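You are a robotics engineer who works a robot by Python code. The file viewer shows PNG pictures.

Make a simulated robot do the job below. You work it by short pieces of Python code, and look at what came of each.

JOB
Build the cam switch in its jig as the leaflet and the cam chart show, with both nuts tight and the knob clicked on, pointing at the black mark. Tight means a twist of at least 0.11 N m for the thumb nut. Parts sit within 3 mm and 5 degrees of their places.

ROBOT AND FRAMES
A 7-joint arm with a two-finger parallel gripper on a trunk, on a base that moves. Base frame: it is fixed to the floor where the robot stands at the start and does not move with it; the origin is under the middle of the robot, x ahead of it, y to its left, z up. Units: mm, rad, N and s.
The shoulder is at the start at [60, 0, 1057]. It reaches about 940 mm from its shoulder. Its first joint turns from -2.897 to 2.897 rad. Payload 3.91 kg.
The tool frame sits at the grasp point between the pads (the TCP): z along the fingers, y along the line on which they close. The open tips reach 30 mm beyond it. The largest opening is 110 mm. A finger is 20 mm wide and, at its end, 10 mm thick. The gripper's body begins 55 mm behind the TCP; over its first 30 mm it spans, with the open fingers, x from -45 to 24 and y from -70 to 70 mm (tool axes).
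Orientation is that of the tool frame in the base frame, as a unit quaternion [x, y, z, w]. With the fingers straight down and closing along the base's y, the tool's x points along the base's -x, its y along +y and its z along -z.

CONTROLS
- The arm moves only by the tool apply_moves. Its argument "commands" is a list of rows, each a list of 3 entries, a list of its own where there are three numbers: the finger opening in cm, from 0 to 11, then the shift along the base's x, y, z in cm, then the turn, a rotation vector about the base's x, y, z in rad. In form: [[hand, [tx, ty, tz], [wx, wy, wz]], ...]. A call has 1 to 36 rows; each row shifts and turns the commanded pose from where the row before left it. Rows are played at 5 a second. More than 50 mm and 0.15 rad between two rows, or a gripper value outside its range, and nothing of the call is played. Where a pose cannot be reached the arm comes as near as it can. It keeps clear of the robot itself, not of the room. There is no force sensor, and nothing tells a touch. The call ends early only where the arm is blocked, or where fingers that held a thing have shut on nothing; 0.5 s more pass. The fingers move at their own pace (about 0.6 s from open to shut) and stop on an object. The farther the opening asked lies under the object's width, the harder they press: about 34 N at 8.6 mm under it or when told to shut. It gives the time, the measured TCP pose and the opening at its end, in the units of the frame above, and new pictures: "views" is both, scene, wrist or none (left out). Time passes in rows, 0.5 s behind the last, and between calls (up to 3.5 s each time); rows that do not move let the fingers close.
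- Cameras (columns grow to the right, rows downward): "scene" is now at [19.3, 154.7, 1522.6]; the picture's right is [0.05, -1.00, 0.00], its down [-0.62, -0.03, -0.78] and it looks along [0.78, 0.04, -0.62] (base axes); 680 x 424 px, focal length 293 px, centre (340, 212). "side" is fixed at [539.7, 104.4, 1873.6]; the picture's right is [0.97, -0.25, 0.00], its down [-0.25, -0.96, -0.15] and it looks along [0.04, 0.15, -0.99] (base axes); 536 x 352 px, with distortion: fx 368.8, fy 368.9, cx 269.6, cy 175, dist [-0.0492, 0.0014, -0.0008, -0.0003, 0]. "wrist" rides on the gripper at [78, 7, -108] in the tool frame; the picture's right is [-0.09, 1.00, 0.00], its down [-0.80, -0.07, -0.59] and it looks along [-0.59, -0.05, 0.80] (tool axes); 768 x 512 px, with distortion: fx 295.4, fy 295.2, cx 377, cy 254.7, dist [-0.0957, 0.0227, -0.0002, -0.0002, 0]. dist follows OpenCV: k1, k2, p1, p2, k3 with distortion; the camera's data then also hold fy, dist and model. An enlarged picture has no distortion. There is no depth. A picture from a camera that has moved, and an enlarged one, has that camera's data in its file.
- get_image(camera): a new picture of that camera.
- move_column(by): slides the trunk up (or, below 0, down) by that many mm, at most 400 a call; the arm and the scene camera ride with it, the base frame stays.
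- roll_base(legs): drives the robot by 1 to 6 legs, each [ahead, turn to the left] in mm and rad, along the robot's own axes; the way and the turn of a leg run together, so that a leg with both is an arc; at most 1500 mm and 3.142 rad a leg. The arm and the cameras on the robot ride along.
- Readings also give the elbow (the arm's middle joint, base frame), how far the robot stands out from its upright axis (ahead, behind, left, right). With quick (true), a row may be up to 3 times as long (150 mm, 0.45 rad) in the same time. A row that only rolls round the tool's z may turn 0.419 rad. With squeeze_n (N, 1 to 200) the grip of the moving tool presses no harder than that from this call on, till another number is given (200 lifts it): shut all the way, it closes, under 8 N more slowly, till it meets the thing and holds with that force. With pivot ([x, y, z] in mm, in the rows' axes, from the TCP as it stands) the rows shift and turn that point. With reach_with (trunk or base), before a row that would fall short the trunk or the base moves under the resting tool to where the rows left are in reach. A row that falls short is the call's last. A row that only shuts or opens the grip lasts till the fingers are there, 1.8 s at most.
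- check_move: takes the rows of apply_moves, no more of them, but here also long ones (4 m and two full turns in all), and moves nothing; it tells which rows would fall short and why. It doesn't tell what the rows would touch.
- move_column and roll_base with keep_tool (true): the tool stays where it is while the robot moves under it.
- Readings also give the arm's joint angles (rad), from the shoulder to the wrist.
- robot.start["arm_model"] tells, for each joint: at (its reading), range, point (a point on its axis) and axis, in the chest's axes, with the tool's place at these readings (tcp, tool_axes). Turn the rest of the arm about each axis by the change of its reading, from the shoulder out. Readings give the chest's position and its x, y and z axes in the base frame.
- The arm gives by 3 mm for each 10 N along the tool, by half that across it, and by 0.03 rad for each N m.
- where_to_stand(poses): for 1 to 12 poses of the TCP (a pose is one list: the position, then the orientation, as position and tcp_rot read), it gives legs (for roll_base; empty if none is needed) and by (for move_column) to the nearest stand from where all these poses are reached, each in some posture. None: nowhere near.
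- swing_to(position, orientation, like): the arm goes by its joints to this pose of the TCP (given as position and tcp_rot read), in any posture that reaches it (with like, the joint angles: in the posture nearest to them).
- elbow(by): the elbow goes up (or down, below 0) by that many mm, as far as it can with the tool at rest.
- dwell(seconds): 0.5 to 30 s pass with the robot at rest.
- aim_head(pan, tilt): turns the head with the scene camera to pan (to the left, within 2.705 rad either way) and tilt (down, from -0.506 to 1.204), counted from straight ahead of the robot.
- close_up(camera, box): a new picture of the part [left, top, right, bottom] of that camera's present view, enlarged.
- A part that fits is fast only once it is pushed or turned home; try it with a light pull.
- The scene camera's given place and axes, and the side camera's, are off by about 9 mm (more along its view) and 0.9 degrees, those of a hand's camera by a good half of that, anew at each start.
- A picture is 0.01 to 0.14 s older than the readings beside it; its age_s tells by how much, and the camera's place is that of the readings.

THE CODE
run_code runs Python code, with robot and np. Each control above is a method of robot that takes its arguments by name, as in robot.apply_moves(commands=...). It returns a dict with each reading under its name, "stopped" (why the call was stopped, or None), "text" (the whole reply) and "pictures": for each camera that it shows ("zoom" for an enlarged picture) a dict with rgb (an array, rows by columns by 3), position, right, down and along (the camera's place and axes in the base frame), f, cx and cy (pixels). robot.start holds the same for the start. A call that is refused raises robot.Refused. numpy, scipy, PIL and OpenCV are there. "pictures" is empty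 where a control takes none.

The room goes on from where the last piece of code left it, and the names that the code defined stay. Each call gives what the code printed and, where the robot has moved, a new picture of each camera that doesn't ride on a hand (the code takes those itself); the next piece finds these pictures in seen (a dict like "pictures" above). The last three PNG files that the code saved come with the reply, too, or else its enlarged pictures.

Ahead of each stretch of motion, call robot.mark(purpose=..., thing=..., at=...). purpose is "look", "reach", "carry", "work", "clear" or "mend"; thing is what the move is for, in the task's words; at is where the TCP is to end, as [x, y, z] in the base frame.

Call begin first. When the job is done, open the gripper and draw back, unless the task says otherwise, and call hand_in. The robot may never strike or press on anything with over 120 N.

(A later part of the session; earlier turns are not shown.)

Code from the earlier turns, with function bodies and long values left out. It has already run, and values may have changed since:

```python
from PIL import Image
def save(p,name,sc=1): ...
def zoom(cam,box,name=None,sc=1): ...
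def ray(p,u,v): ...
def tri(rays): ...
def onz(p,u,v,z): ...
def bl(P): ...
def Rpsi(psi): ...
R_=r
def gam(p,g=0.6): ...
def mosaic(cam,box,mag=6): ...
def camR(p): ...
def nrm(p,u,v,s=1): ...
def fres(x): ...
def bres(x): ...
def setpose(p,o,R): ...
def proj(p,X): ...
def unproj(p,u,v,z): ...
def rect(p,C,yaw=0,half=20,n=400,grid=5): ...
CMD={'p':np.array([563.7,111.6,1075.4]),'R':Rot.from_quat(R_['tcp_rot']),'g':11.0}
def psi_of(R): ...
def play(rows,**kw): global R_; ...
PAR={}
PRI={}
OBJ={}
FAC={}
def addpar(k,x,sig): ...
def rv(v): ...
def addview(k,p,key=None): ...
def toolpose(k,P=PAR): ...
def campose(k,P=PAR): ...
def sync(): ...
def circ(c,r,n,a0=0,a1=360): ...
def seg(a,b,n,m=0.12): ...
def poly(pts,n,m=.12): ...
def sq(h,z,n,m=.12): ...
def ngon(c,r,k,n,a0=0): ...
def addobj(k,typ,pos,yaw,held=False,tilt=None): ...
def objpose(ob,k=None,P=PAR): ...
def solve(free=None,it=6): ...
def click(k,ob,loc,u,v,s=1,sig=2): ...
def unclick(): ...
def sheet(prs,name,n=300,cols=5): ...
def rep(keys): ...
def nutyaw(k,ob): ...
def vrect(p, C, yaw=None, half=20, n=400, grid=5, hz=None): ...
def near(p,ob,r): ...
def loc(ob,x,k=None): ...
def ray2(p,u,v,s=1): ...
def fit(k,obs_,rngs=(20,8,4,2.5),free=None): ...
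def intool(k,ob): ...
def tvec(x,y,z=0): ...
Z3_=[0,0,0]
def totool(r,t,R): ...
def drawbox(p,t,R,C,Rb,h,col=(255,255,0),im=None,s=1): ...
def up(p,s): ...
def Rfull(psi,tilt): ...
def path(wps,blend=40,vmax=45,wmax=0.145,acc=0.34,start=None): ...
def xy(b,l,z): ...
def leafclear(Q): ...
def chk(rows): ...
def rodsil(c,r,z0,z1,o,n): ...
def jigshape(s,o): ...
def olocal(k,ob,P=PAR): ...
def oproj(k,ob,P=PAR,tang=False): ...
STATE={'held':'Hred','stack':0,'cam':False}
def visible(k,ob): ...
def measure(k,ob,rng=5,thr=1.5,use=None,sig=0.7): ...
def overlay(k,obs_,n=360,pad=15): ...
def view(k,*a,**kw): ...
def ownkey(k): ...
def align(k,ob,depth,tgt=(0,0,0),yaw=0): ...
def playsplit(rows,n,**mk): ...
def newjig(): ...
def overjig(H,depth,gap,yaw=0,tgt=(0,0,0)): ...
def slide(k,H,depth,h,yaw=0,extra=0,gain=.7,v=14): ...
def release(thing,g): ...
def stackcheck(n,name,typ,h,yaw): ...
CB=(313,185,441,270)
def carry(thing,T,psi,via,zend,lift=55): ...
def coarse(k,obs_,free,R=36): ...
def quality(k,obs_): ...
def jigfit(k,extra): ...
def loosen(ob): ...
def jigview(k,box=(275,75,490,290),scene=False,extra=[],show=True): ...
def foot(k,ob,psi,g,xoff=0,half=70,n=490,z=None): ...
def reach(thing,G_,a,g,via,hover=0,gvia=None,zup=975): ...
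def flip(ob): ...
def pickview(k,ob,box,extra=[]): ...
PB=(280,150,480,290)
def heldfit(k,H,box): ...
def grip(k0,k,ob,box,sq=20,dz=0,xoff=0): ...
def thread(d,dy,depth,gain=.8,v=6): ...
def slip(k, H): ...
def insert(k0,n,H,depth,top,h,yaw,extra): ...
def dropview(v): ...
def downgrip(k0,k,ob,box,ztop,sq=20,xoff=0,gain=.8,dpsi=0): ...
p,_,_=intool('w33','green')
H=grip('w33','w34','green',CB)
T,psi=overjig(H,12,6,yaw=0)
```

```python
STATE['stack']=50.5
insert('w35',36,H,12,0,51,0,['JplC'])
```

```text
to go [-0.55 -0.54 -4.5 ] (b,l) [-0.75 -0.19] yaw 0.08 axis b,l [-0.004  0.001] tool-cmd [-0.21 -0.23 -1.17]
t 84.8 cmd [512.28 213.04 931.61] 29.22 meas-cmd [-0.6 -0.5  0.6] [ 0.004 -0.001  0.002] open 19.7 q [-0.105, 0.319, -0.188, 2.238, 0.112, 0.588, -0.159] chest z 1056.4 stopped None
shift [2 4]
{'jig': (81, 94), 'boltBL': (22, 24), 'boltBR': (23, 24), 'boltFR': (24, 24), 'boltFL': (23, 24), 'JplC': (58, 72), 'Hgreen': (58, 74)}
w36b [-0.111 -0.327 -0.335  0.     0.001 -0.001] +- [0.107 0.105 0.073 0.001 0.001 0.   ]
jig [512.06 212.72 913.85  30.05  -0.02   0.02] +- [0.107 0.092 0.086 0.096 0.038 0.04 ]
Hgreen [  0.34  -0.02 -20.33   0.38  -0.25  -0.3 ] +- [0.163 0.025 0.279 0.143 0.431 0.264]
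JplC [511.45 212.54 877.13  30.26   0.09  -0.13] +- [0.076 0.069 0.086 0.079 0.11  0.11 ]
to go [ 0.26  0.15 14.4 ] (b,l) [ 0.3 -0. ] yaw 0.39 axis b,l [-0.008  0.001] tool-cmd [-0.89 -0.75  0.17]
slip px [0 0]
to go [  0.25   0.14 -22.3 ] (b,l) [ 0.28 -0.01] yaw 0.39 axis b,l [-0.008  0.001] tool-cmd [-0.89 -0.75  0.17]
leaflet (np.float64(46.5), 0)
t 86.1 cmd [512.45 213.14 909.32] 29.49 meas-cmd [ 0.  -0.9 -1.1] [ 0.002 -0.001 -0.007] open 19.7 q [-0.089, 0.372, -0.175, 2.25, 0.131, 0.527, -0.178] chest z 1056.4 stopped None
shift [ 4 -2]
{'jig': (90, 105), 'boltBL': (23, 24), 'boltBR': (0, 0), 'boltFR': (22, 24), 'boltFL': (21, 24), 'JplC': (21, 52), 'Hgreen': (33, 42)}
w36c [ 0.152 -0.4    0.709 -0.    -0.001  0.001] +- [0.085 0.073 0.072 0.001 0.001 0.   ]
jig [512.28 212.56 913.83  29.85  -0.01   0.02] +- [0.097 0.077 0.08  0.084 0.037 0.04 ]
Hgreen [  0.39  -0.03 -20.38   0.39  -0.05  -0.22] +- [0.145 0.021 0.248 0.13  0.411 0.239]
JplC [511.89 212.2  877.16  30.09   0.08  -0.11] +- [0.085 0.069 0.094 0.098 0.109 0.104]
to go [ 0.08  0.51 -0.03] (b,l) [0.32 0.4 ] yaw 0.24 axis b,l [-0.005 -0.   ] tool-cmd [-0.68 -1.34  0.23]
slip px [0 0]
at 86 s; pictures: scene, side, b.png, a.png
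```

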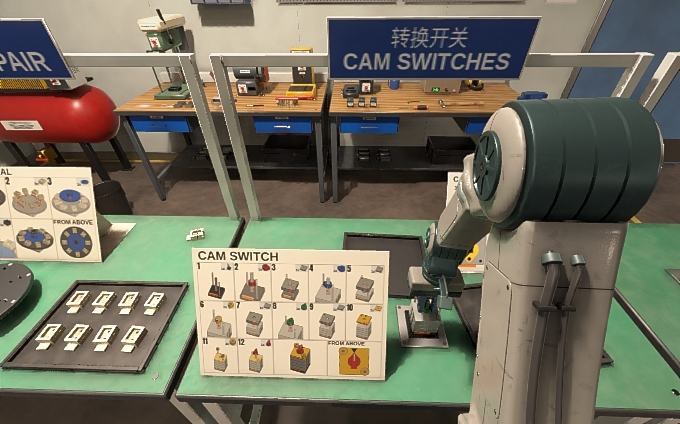

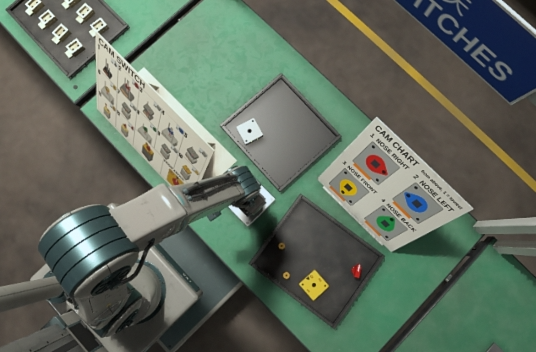

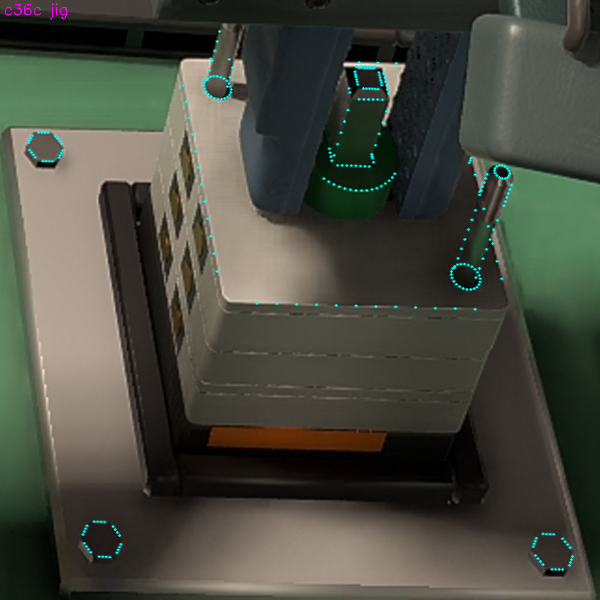

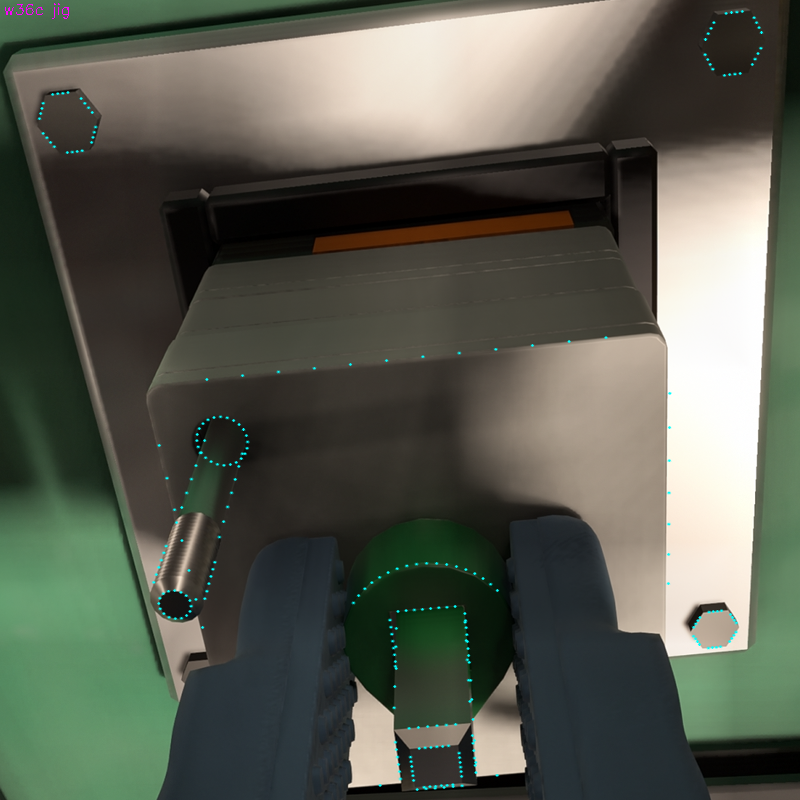

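```python
release('green cam',3.0);STATE.update(cam=True)
reach('fourth contact plate',PAR['plD'][:3]+[1,.3,19.7],np.degrees(PAR['plD'][3]),7.2,(135,25),zup=968)
pickview('w37','plD',PB);print(R_['elbow'],bl(R_['elbow']));zoom('side',[205,170,294,228],'b.png',1.5)
```

```text
t 86.6 cmd [512.45 213.14 909.32] 29.49 meas-cmd [-0.1 -0.9 -1.3] [ 0.002 -0.001  0.003] open 29.8 q [-0.087, 0.372, -0.173, 2.25, 0.129, 0.527, -0.185] chest z 1056.4 stopped None
12 rows; leaflet (np.float64(21.5), 8) every row is in reach
t 89.5 cmd [567.56 406.2  838.84] 13.95 meas-cmd [-0.4 -0.3  0.6] [-0.004 -0.003  0.001] open 71.9 q [-0.353, 0.791, -0.185, 1.71, 0.209, 0.661, 0.332] chest z 1055.6 stopped None
[13  0]
{'plD': (113, 128)} (array([ -0.342,   1.593, -19.584]), np.float64(-0.05269892256189892), array([ 0.21 , -0.013])) tool-cmd [-0.296 -1.658 -0.15 ]
[366.0, 265.2, 1297.8] [-100.656  117.994]
at 89 s; pictures: scene, side, a.png, b.png
```

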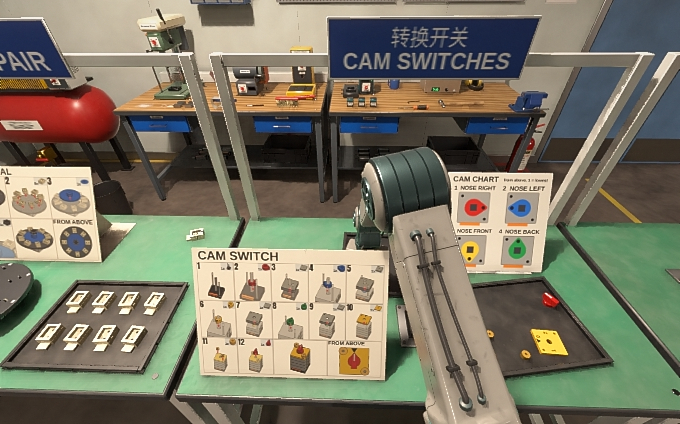

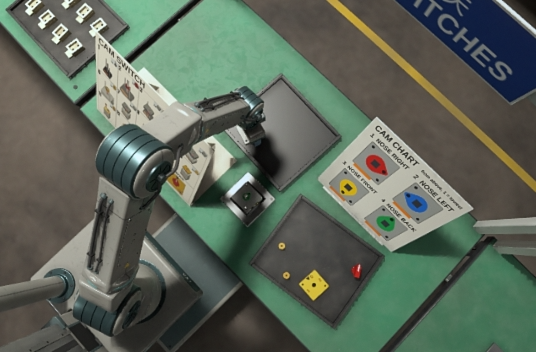

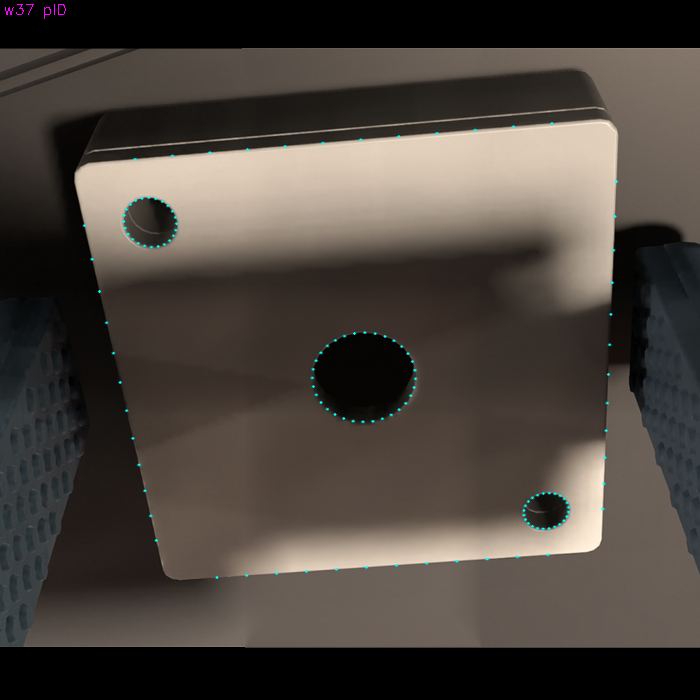

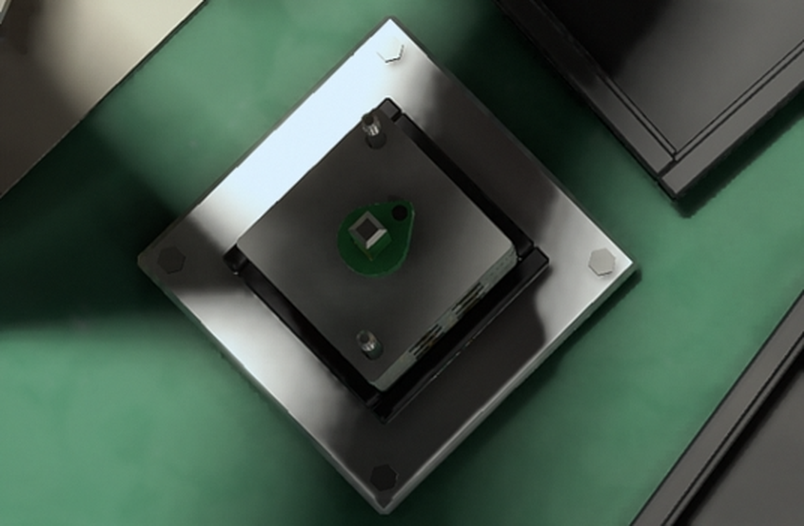

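```python
H=grip('w37','w38','plD',(300,155,470,290));assert 57<R_['opening']<62
T,psi=overjig(H,17,6,tgt=(0,0,1.5));T[:2]+=[.5,.6];print(T,psi)
carry('fourth contact plate',T,psi,(130,22),914)
jigview('w39',scene=True,extra=['JplC']);align('w39',H,17,tgt=(0,0,1.5))
```

```text
t 90.5 cmd [566.99 407.37 838.84] 13.95 meas-cmd [ 0.2 -0.5 -1.3] [-0.004 -0.003  0.001] open 59.5 q [-0.356, 0.794, -0.185, 1.709, 0.209, 0.66, 0.335] chest z 1055.6 stopped None
[0 9]
HplD [  0.21  -0.04 -18.53   0.05   0.12  -0.02] +- [0.058 0.022 0.103 0.063 0.147 0.109]
{'HplD': (100, 116)}
[512.575 213.095 956.865] 29.79817242568371
11 rows; leaflet (np.float64(19.3), 4) every row is in reach
t 93.2 cmd [512.57 213.1  956.87] 29.8 meas-cmd [-1.1 -1.6 -0.5] [-0.005  0.003 -0.004] open 59.7 q [-0.113, 0.265, -0.197, 2.218, 0.077, 0.667, -0.134] chest z 1055.6 stopped None
shift [4 3]
{'jig': (6, 10), 'boltBL': (0, 0), 'boltBR': (0, 0), 'boltFR': (21, 24), 'boltFL': (22, 24), 'JplC': (28, 40), 'HplD': (97, 116)}
w39 [-0.063 -0.462 -0.143 -0.001 -0.     0.   ] +- [0.143 0.119 0.16  0.001 0.001 0.001]
jig [512.27 212.52 913.88  29.85  -0.01   0.02] +- [0.392 0.12  0.1   0.553 0.04  0.04 ]
HplD [  0.25  -0.04 -18.6    0.09   0.19  -0.02] +- [0.043 0.016 0.075 0.046 0.106 0.077]
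JplC [511.99 212.18 877.2   30.03   0.07  -0.1 ] +- [0.081 0.077 0.096 0.105 0.112 0.113]
to go [ 0.88  1.44 -5.2 ] (b,l) [1.49 0.8 ] yaw 0.12 axis b,l [0.004 0.001] tool-cmd [-1.33 -1.94 -0.68]
at 93 s; pictures: scene, side, c.png, b.png, a.png
```

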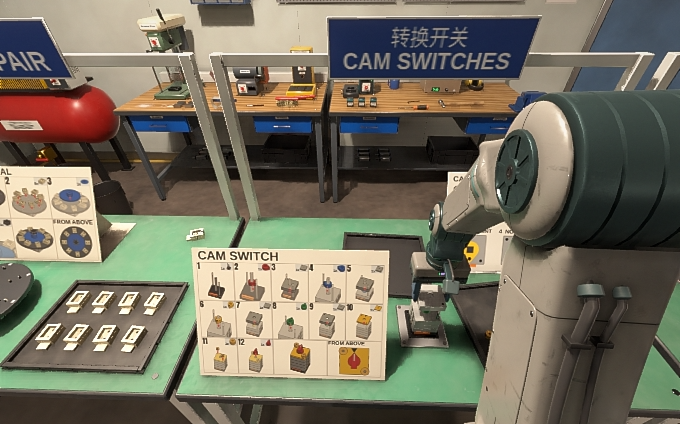

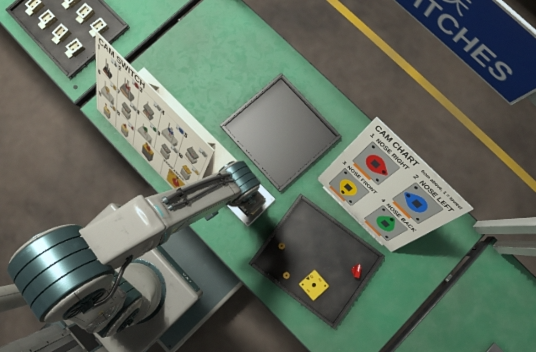

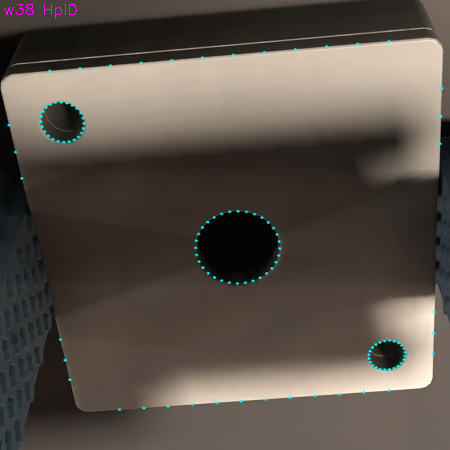

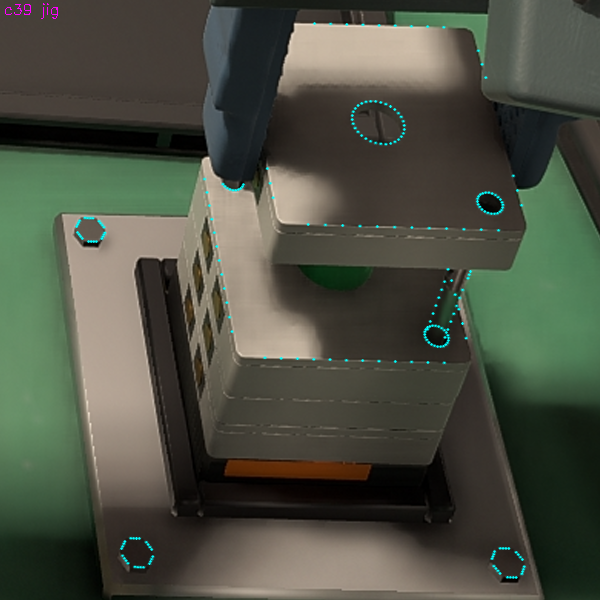

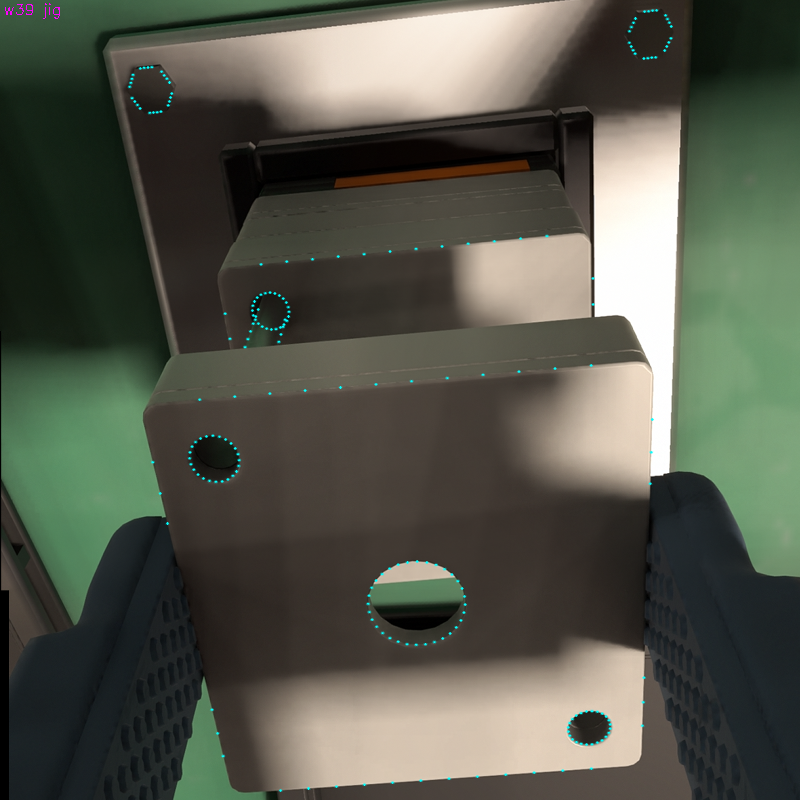

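```python
insert('w39',40,H,17,1.5,51,0,['JplC'])
```

```text
to go [ 0.88  1.44 -5.2 ] (b,l) [1.49 0.8 ] yaw 0.12 axis b,l [0.004 0.001] tool-cmd [-1.33 -1.94 -0.68]
t 94.1 cmd [513.24 214.18 953.46] 29.88 meas-cmd [-0.3 -1.1 -1.6] [-0.004  0.001 -0.006] open 59.7 q [-0.112, 0.279, -0.194, 2.217, 0.08, 0.656, -0.136] chest z 1055.6 stopped None
shift [9 3]
{'jig': (8, 10), 'boltBL': (0, 0), 'boltBR': (0, 0), 'boltFR': (21, 24), 'boltFL': (23, 24), 'JplC': (29, 40), 'HplD': (100, 116)}
w40a [ 0.095 -0.826 -0.115 -0.001 -0.     0.001] +- [0.157 0.155 0.16  0.001 0.001 0.001]
jig [512.28 212.44 913.88  29.89  -0.01   0.02] +- [0.389 0.13  0.1   0.552 0.04  0.04 ]
HplD [  0.25  -0.04 -18.61   0.09   0.2   -0.02] +- [0.035 0.013 0.061 0.038 0.086 0.063]
JplC [512.06 211.92 877.2   30.05   0.07  -0.1 ] +- [0.095 0.094 0.097 0.118 0.114 0.114]
to go [-0.65  0.18 -0.69] (b,l) [-0.47  0.48] yaw 0.18 axis b,l [0.003 0.001] tool-cmd [-0.49 -1.87 -1.78]
t 95.9 cmd [512.85 214.29 932.27] 29.99 meas-cmd [ 0.7  0.1 -1.4] [-0.004 -0.001  0.002] open 59.7 q [-0.103, 0.325, -0.182, 2.229, 0.096, 0.597, -0.155] chest z 1055.6 stopped None
shift [6 7]
{'jig': (79, 75), 'boltBL': (0, 0), 'boltBR': (0, 0), 'boltFR': (23, 24), 'boltFL': (21, 24), 'JplC': (15, 26), 'HplD': (82, 116)}
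w40b [-0.41  -0.876  0.563 -0.    -0.    -0.001] +- [0.127 0.124 0.109 0.001 0.001 0.001]
jig [512.57 212.5  913.86  30.15  -0.01   0.02] +- [0.116 0.112 0.09  0.07  0.039 0.04 ]
HplD [  0.25  -0.04 -18.61   0.09   0.2   -0.01] +- [0.031 0.011 0.053 0.033 0.077 0.055]
JplC [512.44 211.99 877.22  30.15   0.07  -0.09] +- [0.098 0.103 0.097 0.137 0.114 0.114]
to go [-0.23 -0.92 19.93] (b,l) [-0.66 -0.68] yaw -0.07 axis b,l [0.002 0.   ] tool-cmd [-0.25 -0.85 -1.24]
slip px [0 1]
to go [ -0.25  -0.92 -18.27] (b,l) [-0.68 -0.67] yaw -0.07 axis b,l [0.002 0.   ] tool-cmd [-0.25 -0.85 -1.24]
leaflet (np.float64(46.0), 0)
t 97.0 cmd [512.67 213.64 914.01] 29.94 meas-cmd [ 0.8  0.9 -2.6] [-0.004 -0.001  0.003] open 59.7 q [-0.091, 0.367, -0.171, 2.241, 0.112, 0.545, -0.171] chest z 1055.6 stopped None
shift [19  3]
{'jig': (119, 124), 'boltBL': (0, 0), 'boltBR': (0, 0), 'boltFR': (23, 24), 'boltFL': (20, 24), 'HplD': (67, 108)}
w40c [-0.234 -1.528  1.085 -0.001 -0.    -0.   ] +- [0.095 0.082 0.092 0.001 0.001 0.001]
jig [512.61 212.56 913.8   30.11  -0.02   0.03] +- [0.099 0.084 0.085 0.057 0.038 0.04 ]
HplD [  0.25  -0.04 -18.6    0.08   0.18   0.01] +- [0.028 0.01  0.049 0.03  0.071 0.049]
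to go [-0.57 -0.25 -0.15] (b,l) [-0.62  0.07] yaw -0.08 axis b,l [0.003 0.001] tool-cmd [ 0.3  -0.82 -1.16]
slip px [ 0 -1]
at 97 s; pictures: scene, side, b.png, a.png
```

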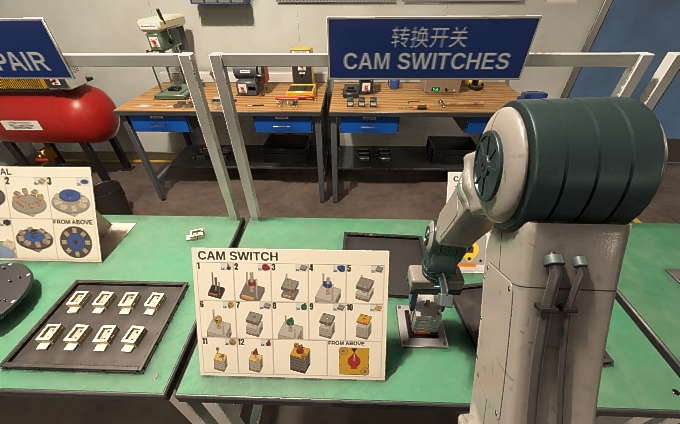

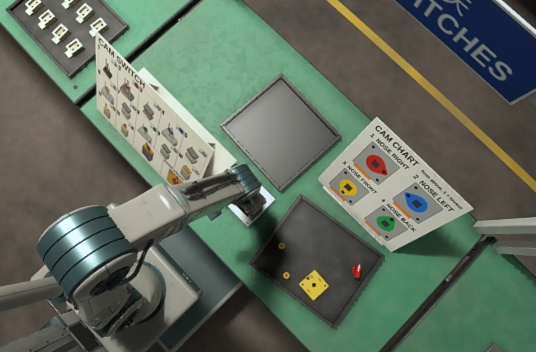

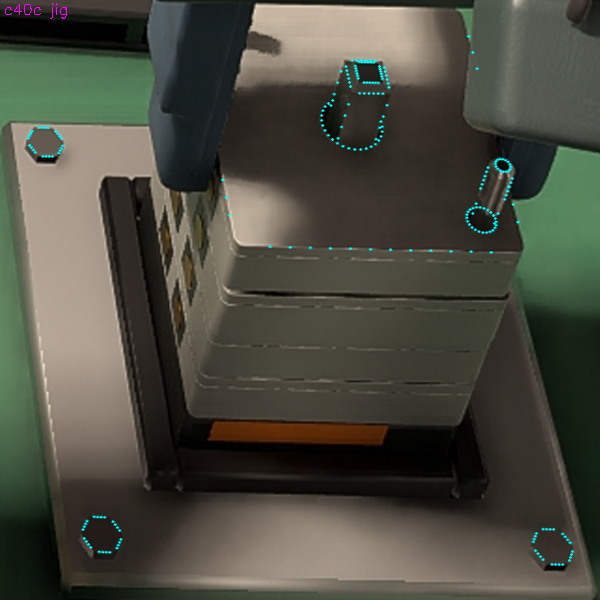

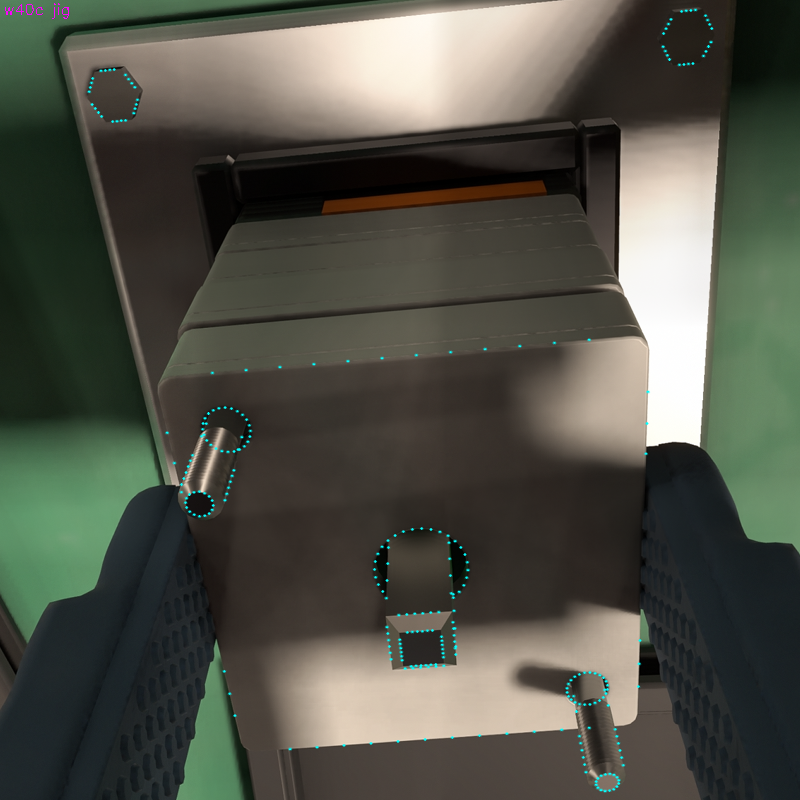

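```python
Image.fromarray(foot('st','cover',116.8,70,z=813)).save('b.png')
release('fourth contact plate',7.0);STATE.update(stack=67.5,cam=False);rep(['cover'])
reach('yellow cover',PAR['cover'][:3]+[.8,0,24],np.degrees(PAR['cover'][3]),7.0,(-10,-85),hover=16)
pickview('w41','cover',(260,130,530,290));stackcheck(41,'JplD','plate',68,0)
```

```text
t 97.6 cmd [512.67 213.64 914.01] 29.94 meas-cmd [ 0.8  1.1 -2.8] [-0.004 -0.001  0.003] open 69.5 q [-0.091, 0.367, -0.171, 2.241, 0.112, 0.545, -0.171] chest z 1055.6 stopped None
cover [633.52 -69.67 810.5  116.84   0.     0.  ] +- [0.268 0.25  0.316 0.054 0.053 0.052]
15 rows; leaflet (np.float64(46.4), 0) every row is in reach
t 101.1 cmd [634.32 -69.67 850.5 ] 116.84 meas-cmd [-1.1  0.7 -2.2] [-0.     0.     0.001] open 69.5 q [0.775, 0.661, 0.017, 1.936, -0.021, 0.545, -2.264] chest z 1057.8 stopped None
[10  8]
{'cover': (113, 152)} (array([  0.444,   1.005, -39.263]), np.float64(-0.10291002929730067), array([ 0.059, -0.168])) tool-cmd [ 0.213  0.127 -0.748]
JplD [513.17 212.81 894.13  30.21   0.03  -0.04] +- [0.074 0.067 0.189 0.156 0.285 0.315]
jig [512.77 212.47 913.85  30.16  -0.01   0.02] +- [0.068 0.068 0.091 0.151 0.04  0.04 ]
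height over base 67.97777209506667
at 101 s; pictures: scene, side, b.png, a.png, c.png
```

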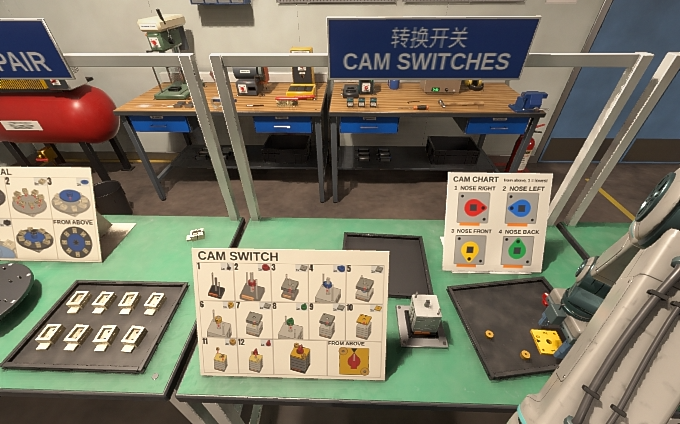

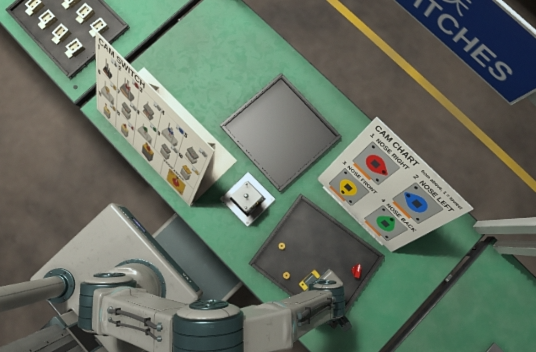

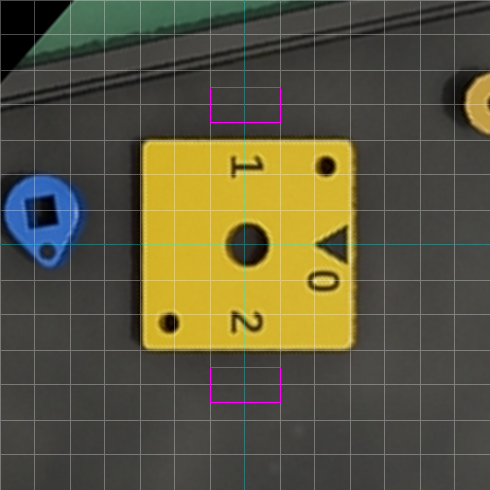

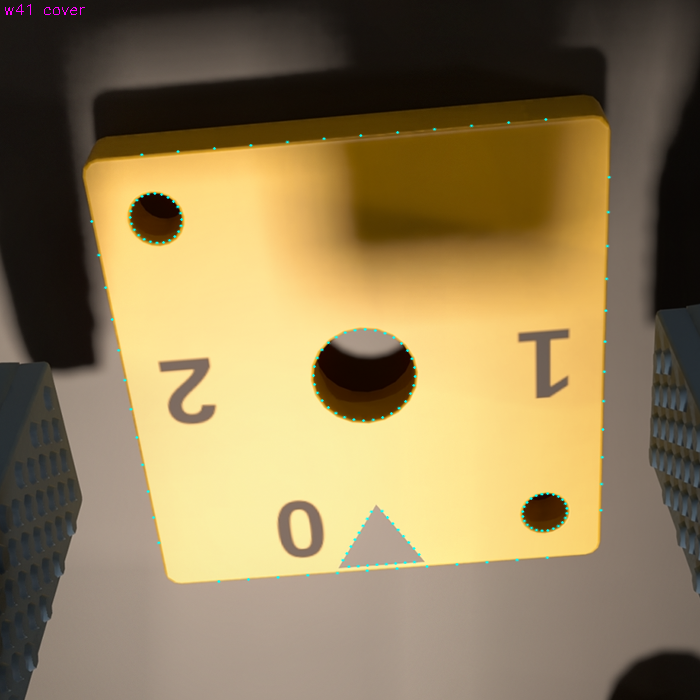

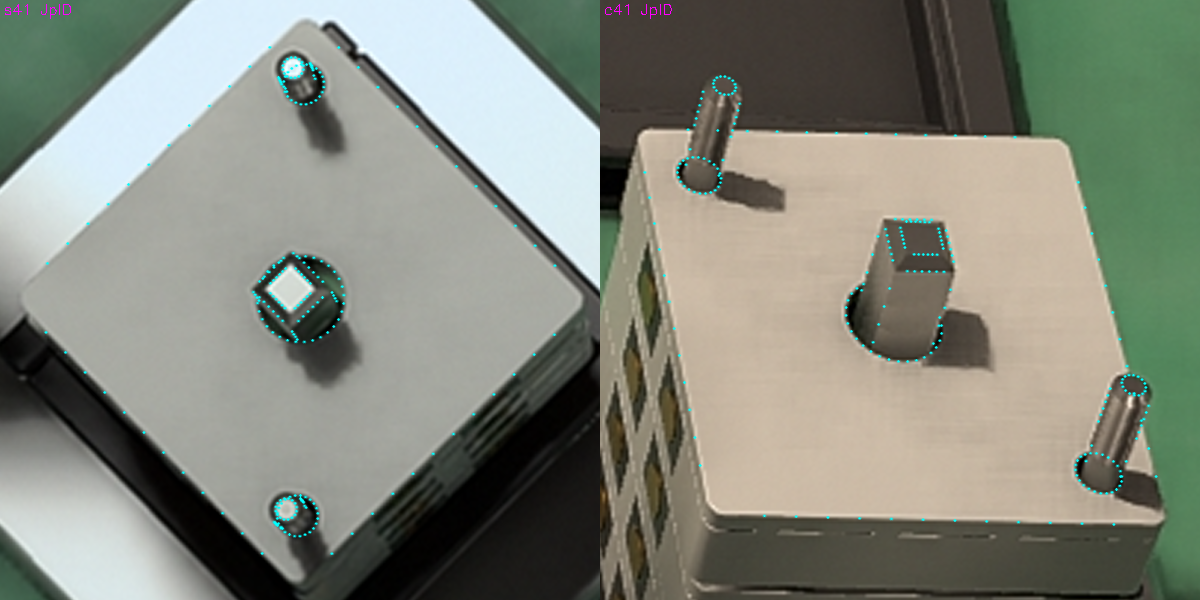

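```python
CMD['g']=6.6
H=downgrip('w41','w42','cover',(300,150,470,290),-23.8,gain=.7);assert 57<R_['opening']<62
T,psi=overjig(H,8,6,tgt=(0,0,1.5));T[:2]+=[.5,.9];print(T,psi)
carry('yellow cover',T,psi,(-10,-90),926)
jigview('w43',scene=True,extra=['JplD']);align('w43',H,8,tgt=(0,0,1.5))
```

```text
t 102.5 cmd [633.56 -69.71 835.03] 116.84 meas-cmd [-0.8  0.2 -1.2] [-0.     0.     0.001] open 59.6 q [0.777, 0.693, 0.017, 1.936, -0.024, 0.511, -2.264] chest z 1057.8 stopped None
[0 7]
Hcover [  0.75  -0.05 -23.92  -0.09  -0.17  -0.33] +- [0.061 0.022 0.115 0.063 0.187 0.117]
{'Hcover': (109, 140)}
[512.591 213.031 953.264] 30.249033103367726
14 rows; leaflet (np.float64(47.0), 14) every row is in reach
t 105.8 cmd [512.59 213.03 953.26] 30.25 meas-cmd [-0.8  0.8 -2.5] [-0.004 -0.001  0.004] open 59.6 q [-0.155, 0.279, -0.243, 2.22, 0.108, 0.649, -0.175] chest z 1057.7 stopped None
shift [5 1]
{'jig': (1, 3), 'boltBL': (0, 0), 'boltBR': (0, 0), 'boltFR': (20, 24), 'boltFL': (24, 24), 'JplD': (19, 30), 'Hcover': (118, 140)}
w43 [ 0.122 -0.547  0.469 -0.     0.    -0.   ] +- [0.137 0.114 0.155 0.001 0.001 0.001]
jig [512.78 212.53 913.88  30.16  -0.01   0.02] +- [0.398 0.137 0.1   0.559 0.04  0.04 ]
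Hcover [  0.76  -0.04 -23.94  -0.09  -0.09  -0.31] +- [0.044 0.015 0.082 0.045 0.128 0.082]
JplD [513.27 212.78 894.14  30.08   0.03  -0.03] +- [0.095 0.09  0.097 0.124 0.113 0.114]
to go [ 0.05 -1.06 -4.26] (b,l) [-0.49 -0.94] yaw -0.26 axis b,l [-0.005  0.003] tool-cmd [-0.6   0.25 -1.7 ]
at 106 s; pictures: scene, side, c.png, b.png, a.png
```

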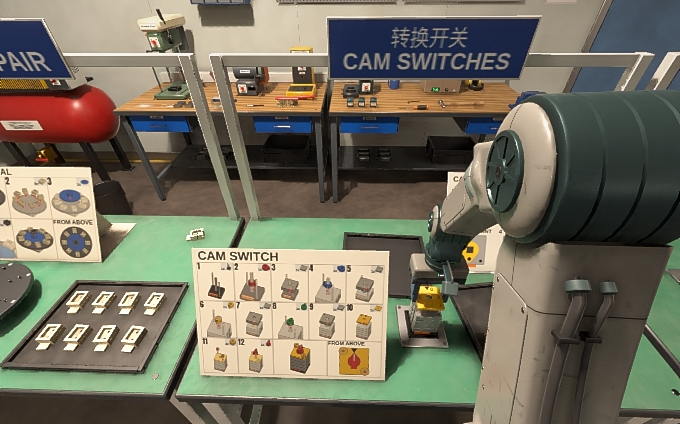

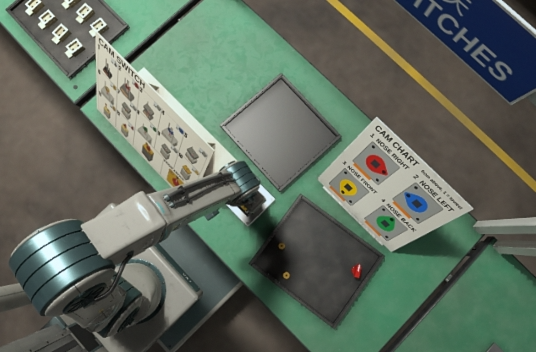

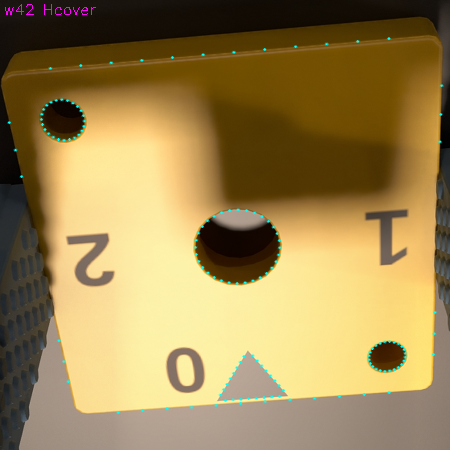

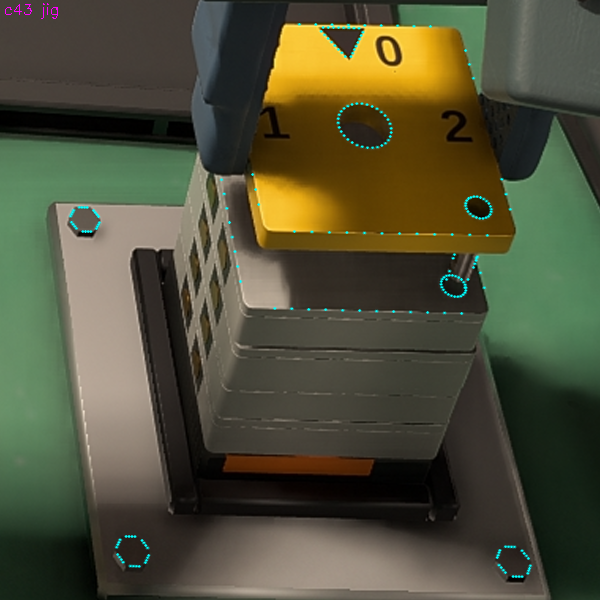

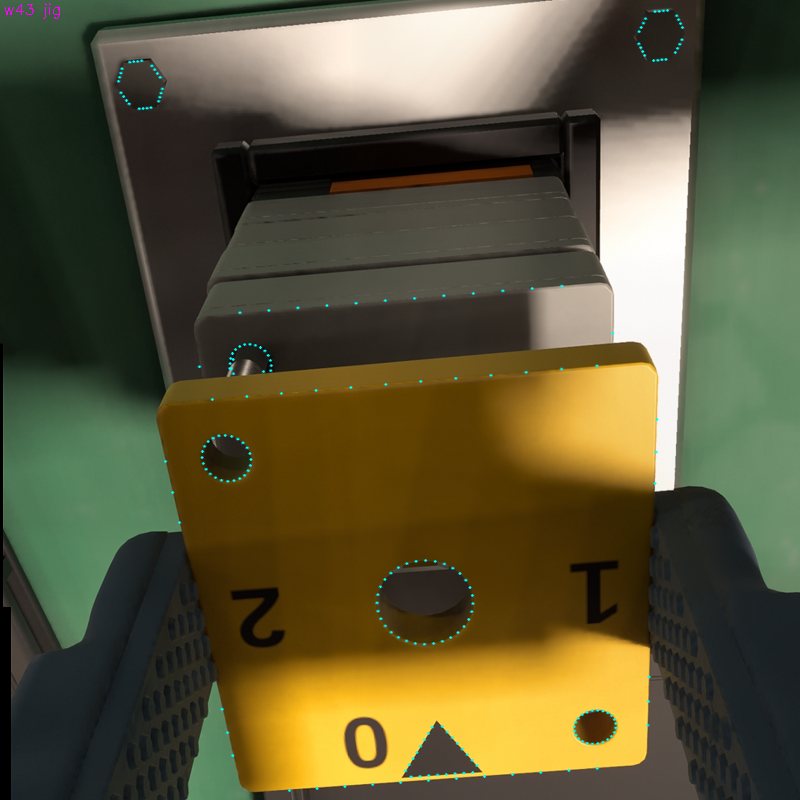

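```python
insert('w43',44,H,8,1.5,68,0,[])
```

```text
to go [ 0.05 -1.06 -4.26] (b,l) [-0.49 -0.94] yaw -0.26 axis b,l [-0.005  0.003] tool-cmd [-0.6   0.25 -1.7 ]
t 107.4 cmd [512.63 212.23 937.51] 30.05 meas-cmd [-0.5  0.2 -3. ] [-0.001 -0.003 -0.003] open 59.6 q [-0.147, 0.314, -0.234, 2.234, 0.124, 0.604, -0.182] chest z 1057.7 stopped None
shift [ 1 -1]
{'jig': (78, 84), 'boltBL': (0, 0), 'boltBR': (0, 0), 'boltFR': (24, 24), 'boltFL': (24, 24), 'Hcover': (96, 140)}
w44b [-0.324 -0.035  0.632  0.     0.     0.   ] +- [0.135 0.135 0.114 0.001 0.001 0.001]
jig [512.73 212.66 913.84  30.12  -0.01   0.02] +- [0.119 0.118 0.091 0.072 0.04  0.04 ]
Hcover [  0.76  -0.03 -23.94  -0.09  -0.14  -0.32] +- [0.037 0.013 0.067 0.038 0.111 0.068]
to go [ 0.44  0.21 11.57] (b,l) [ 0.49 -0.04] yaw 0.27 axis b,l [-0.005  0.005] tool-cmd [-1.07 -0.07 -1.8 ]
slip px [ 0 -1]
to go [ 0.43  0.21 -9.63] (b,l) [ 0.48 -0.03] yaw 0.27 axis b,l [-0.005  0.005] tool-cmd [-1.07 -0.07 -1.8 ]
leaflet (np.float64(47.7), 0)
t 108.3 cmd [512.93 212.38 927.88] 30.24 meas-cmd [-0.8  0.4 -2.3] [-0.002 -0.001  0.002] open 59.6 q [-0.138, 0.335, -0.225, 2.241, 0.134, 0.576, -0.201] chest z 1057.7 stopped None
shift [11 -1]
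{'jig': (104, 110), 'boltBL': (0, 0), 'boltBR': (0, 0), 'boltFR': (21, 24), 'boltFL': (23, 24), 'Hcover': (92, 132)}
w44c [ 0.067 -0.964  0.562 -0.    -0.001 -0.   ] +- [0.106 0.094 0.1   0.001 0.001 0.001]
jig [512.66 212.59 913.8   30.14  -0.02   0.03] +- [0.099 0.087 0.087 0.06  0.039 0.04 ]
Hcover [  0.76  -0.03 -23.94  -0.1   -0.15  -0.33] +- [0.032 0.011 0.059 0.033 0.097 0.059]
to go [ 0.27  0.64 -0.04] (b,l) [0.56 0.42] yaw -0.2 axis b,l [-0.005  0.004] tool-cmd [-1.28 -0.75 -1.8 ]
slip px [0 0]
at 108 s; pictures: scene, side, b.png, a.png
```

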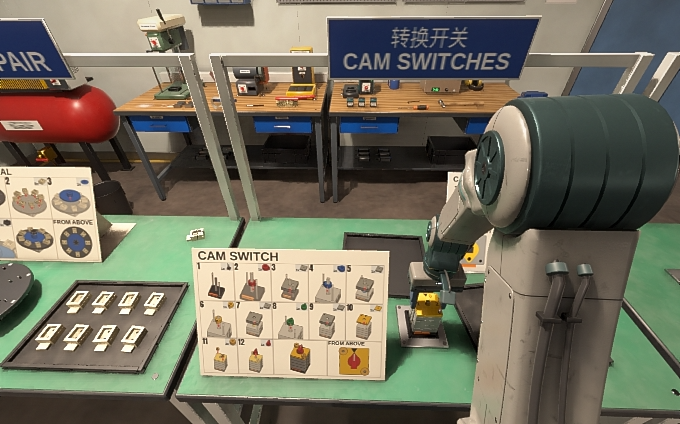

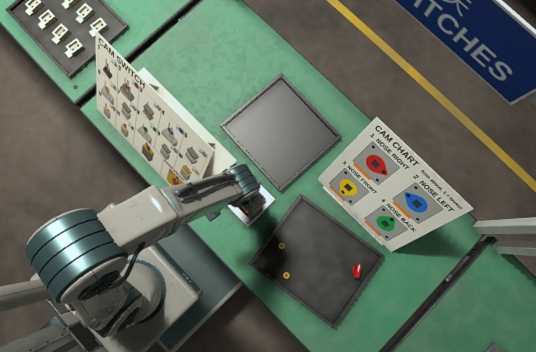

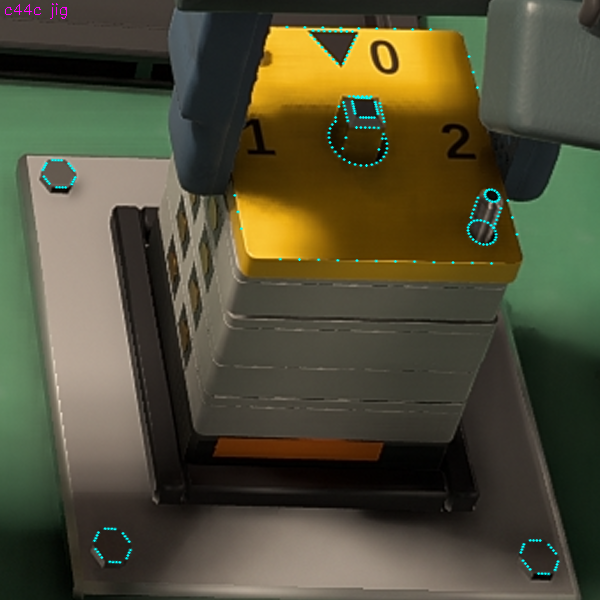

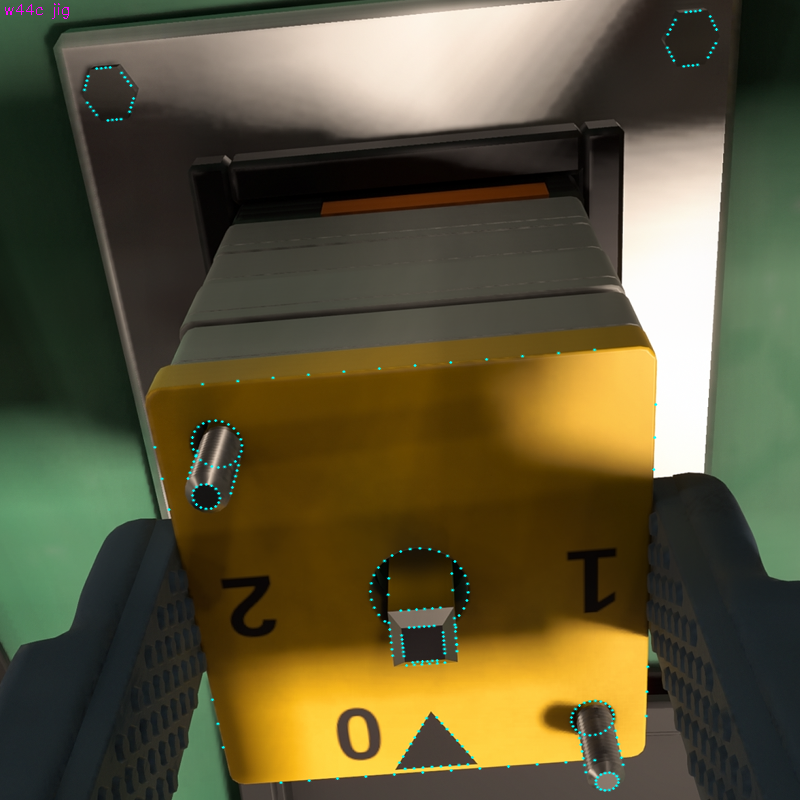

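```python
release('yellow cover',7.0);STATE.update(stack=75.5,cam=False);rep(['nut1','nut2'])
reach('first thumb nut',PAR['nut1'][:3]+[.8,0,21.5],np.degrees(PAR['nut1'][3])+75,3.0,(-12,-85),zup=968)
pickview('w45','nut1',(300,170,460,280));stackcheck(45,'Jcover','cover',76,0)
zoom('scene',[470,315,560,371],'b.png',1.5)
```

```text
t 108.9 cmd [512.93 212.38 927.88] 30.24 meas-cmd [-0.1 -1.2 -2.9] [ 0.001 -0.002  0.004] open 70.0 q [-0.134, 0.339, -0.225, 2.239, 0.136, 0.576, -0.204] chest z 1057.7 stopped None
nut1 [573.19  58.79 817.52   0.62  -0.    -0.  ] +- [0.204 0.199 0.303 1.154 0.057 0.056]
nut2 [565.08 -23.23 817.56  34.35  -0.    -0.  ] +- [0.238 0.23  0.319 1.77  0.057 0.057]
10 rows; leaflet (np.float64(47.8), 0) every row is in reach
t 111.3 cmd [573.99  58.79 839.02] 75.62 meas-cmd [ 0.5  0.2 -1.8] [-0.004 -0.001 -0.003] open 30.1 q [0.41, 0.581, -0.084, 2.187, 0.117, 0.377, -1.389] chest z 1057.7 stopped None
[2 3]
{'nut1': (60, 60)} (array([  0.33 ,   1.286, -20.323]), np.float64(-74.87294805107386), array([ 0.119, -0.256])) tool-cmd [ 0.344 -0.541 -1.174]
Jcover [512.34 212.14 902.06  30.44   0.04  -0.05] +- [0.068 0.064 0.182 0.142 0.282 0.293]
jig [512.69 212.43 913.86  30.18  -0.01   0.02] +- [0.074 0.07  0.092 0.157 0.04  0.04 ]
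height over base 75.90079286095609
at 111 s; pictures: scene, side, a.png, c.png, b.png
```

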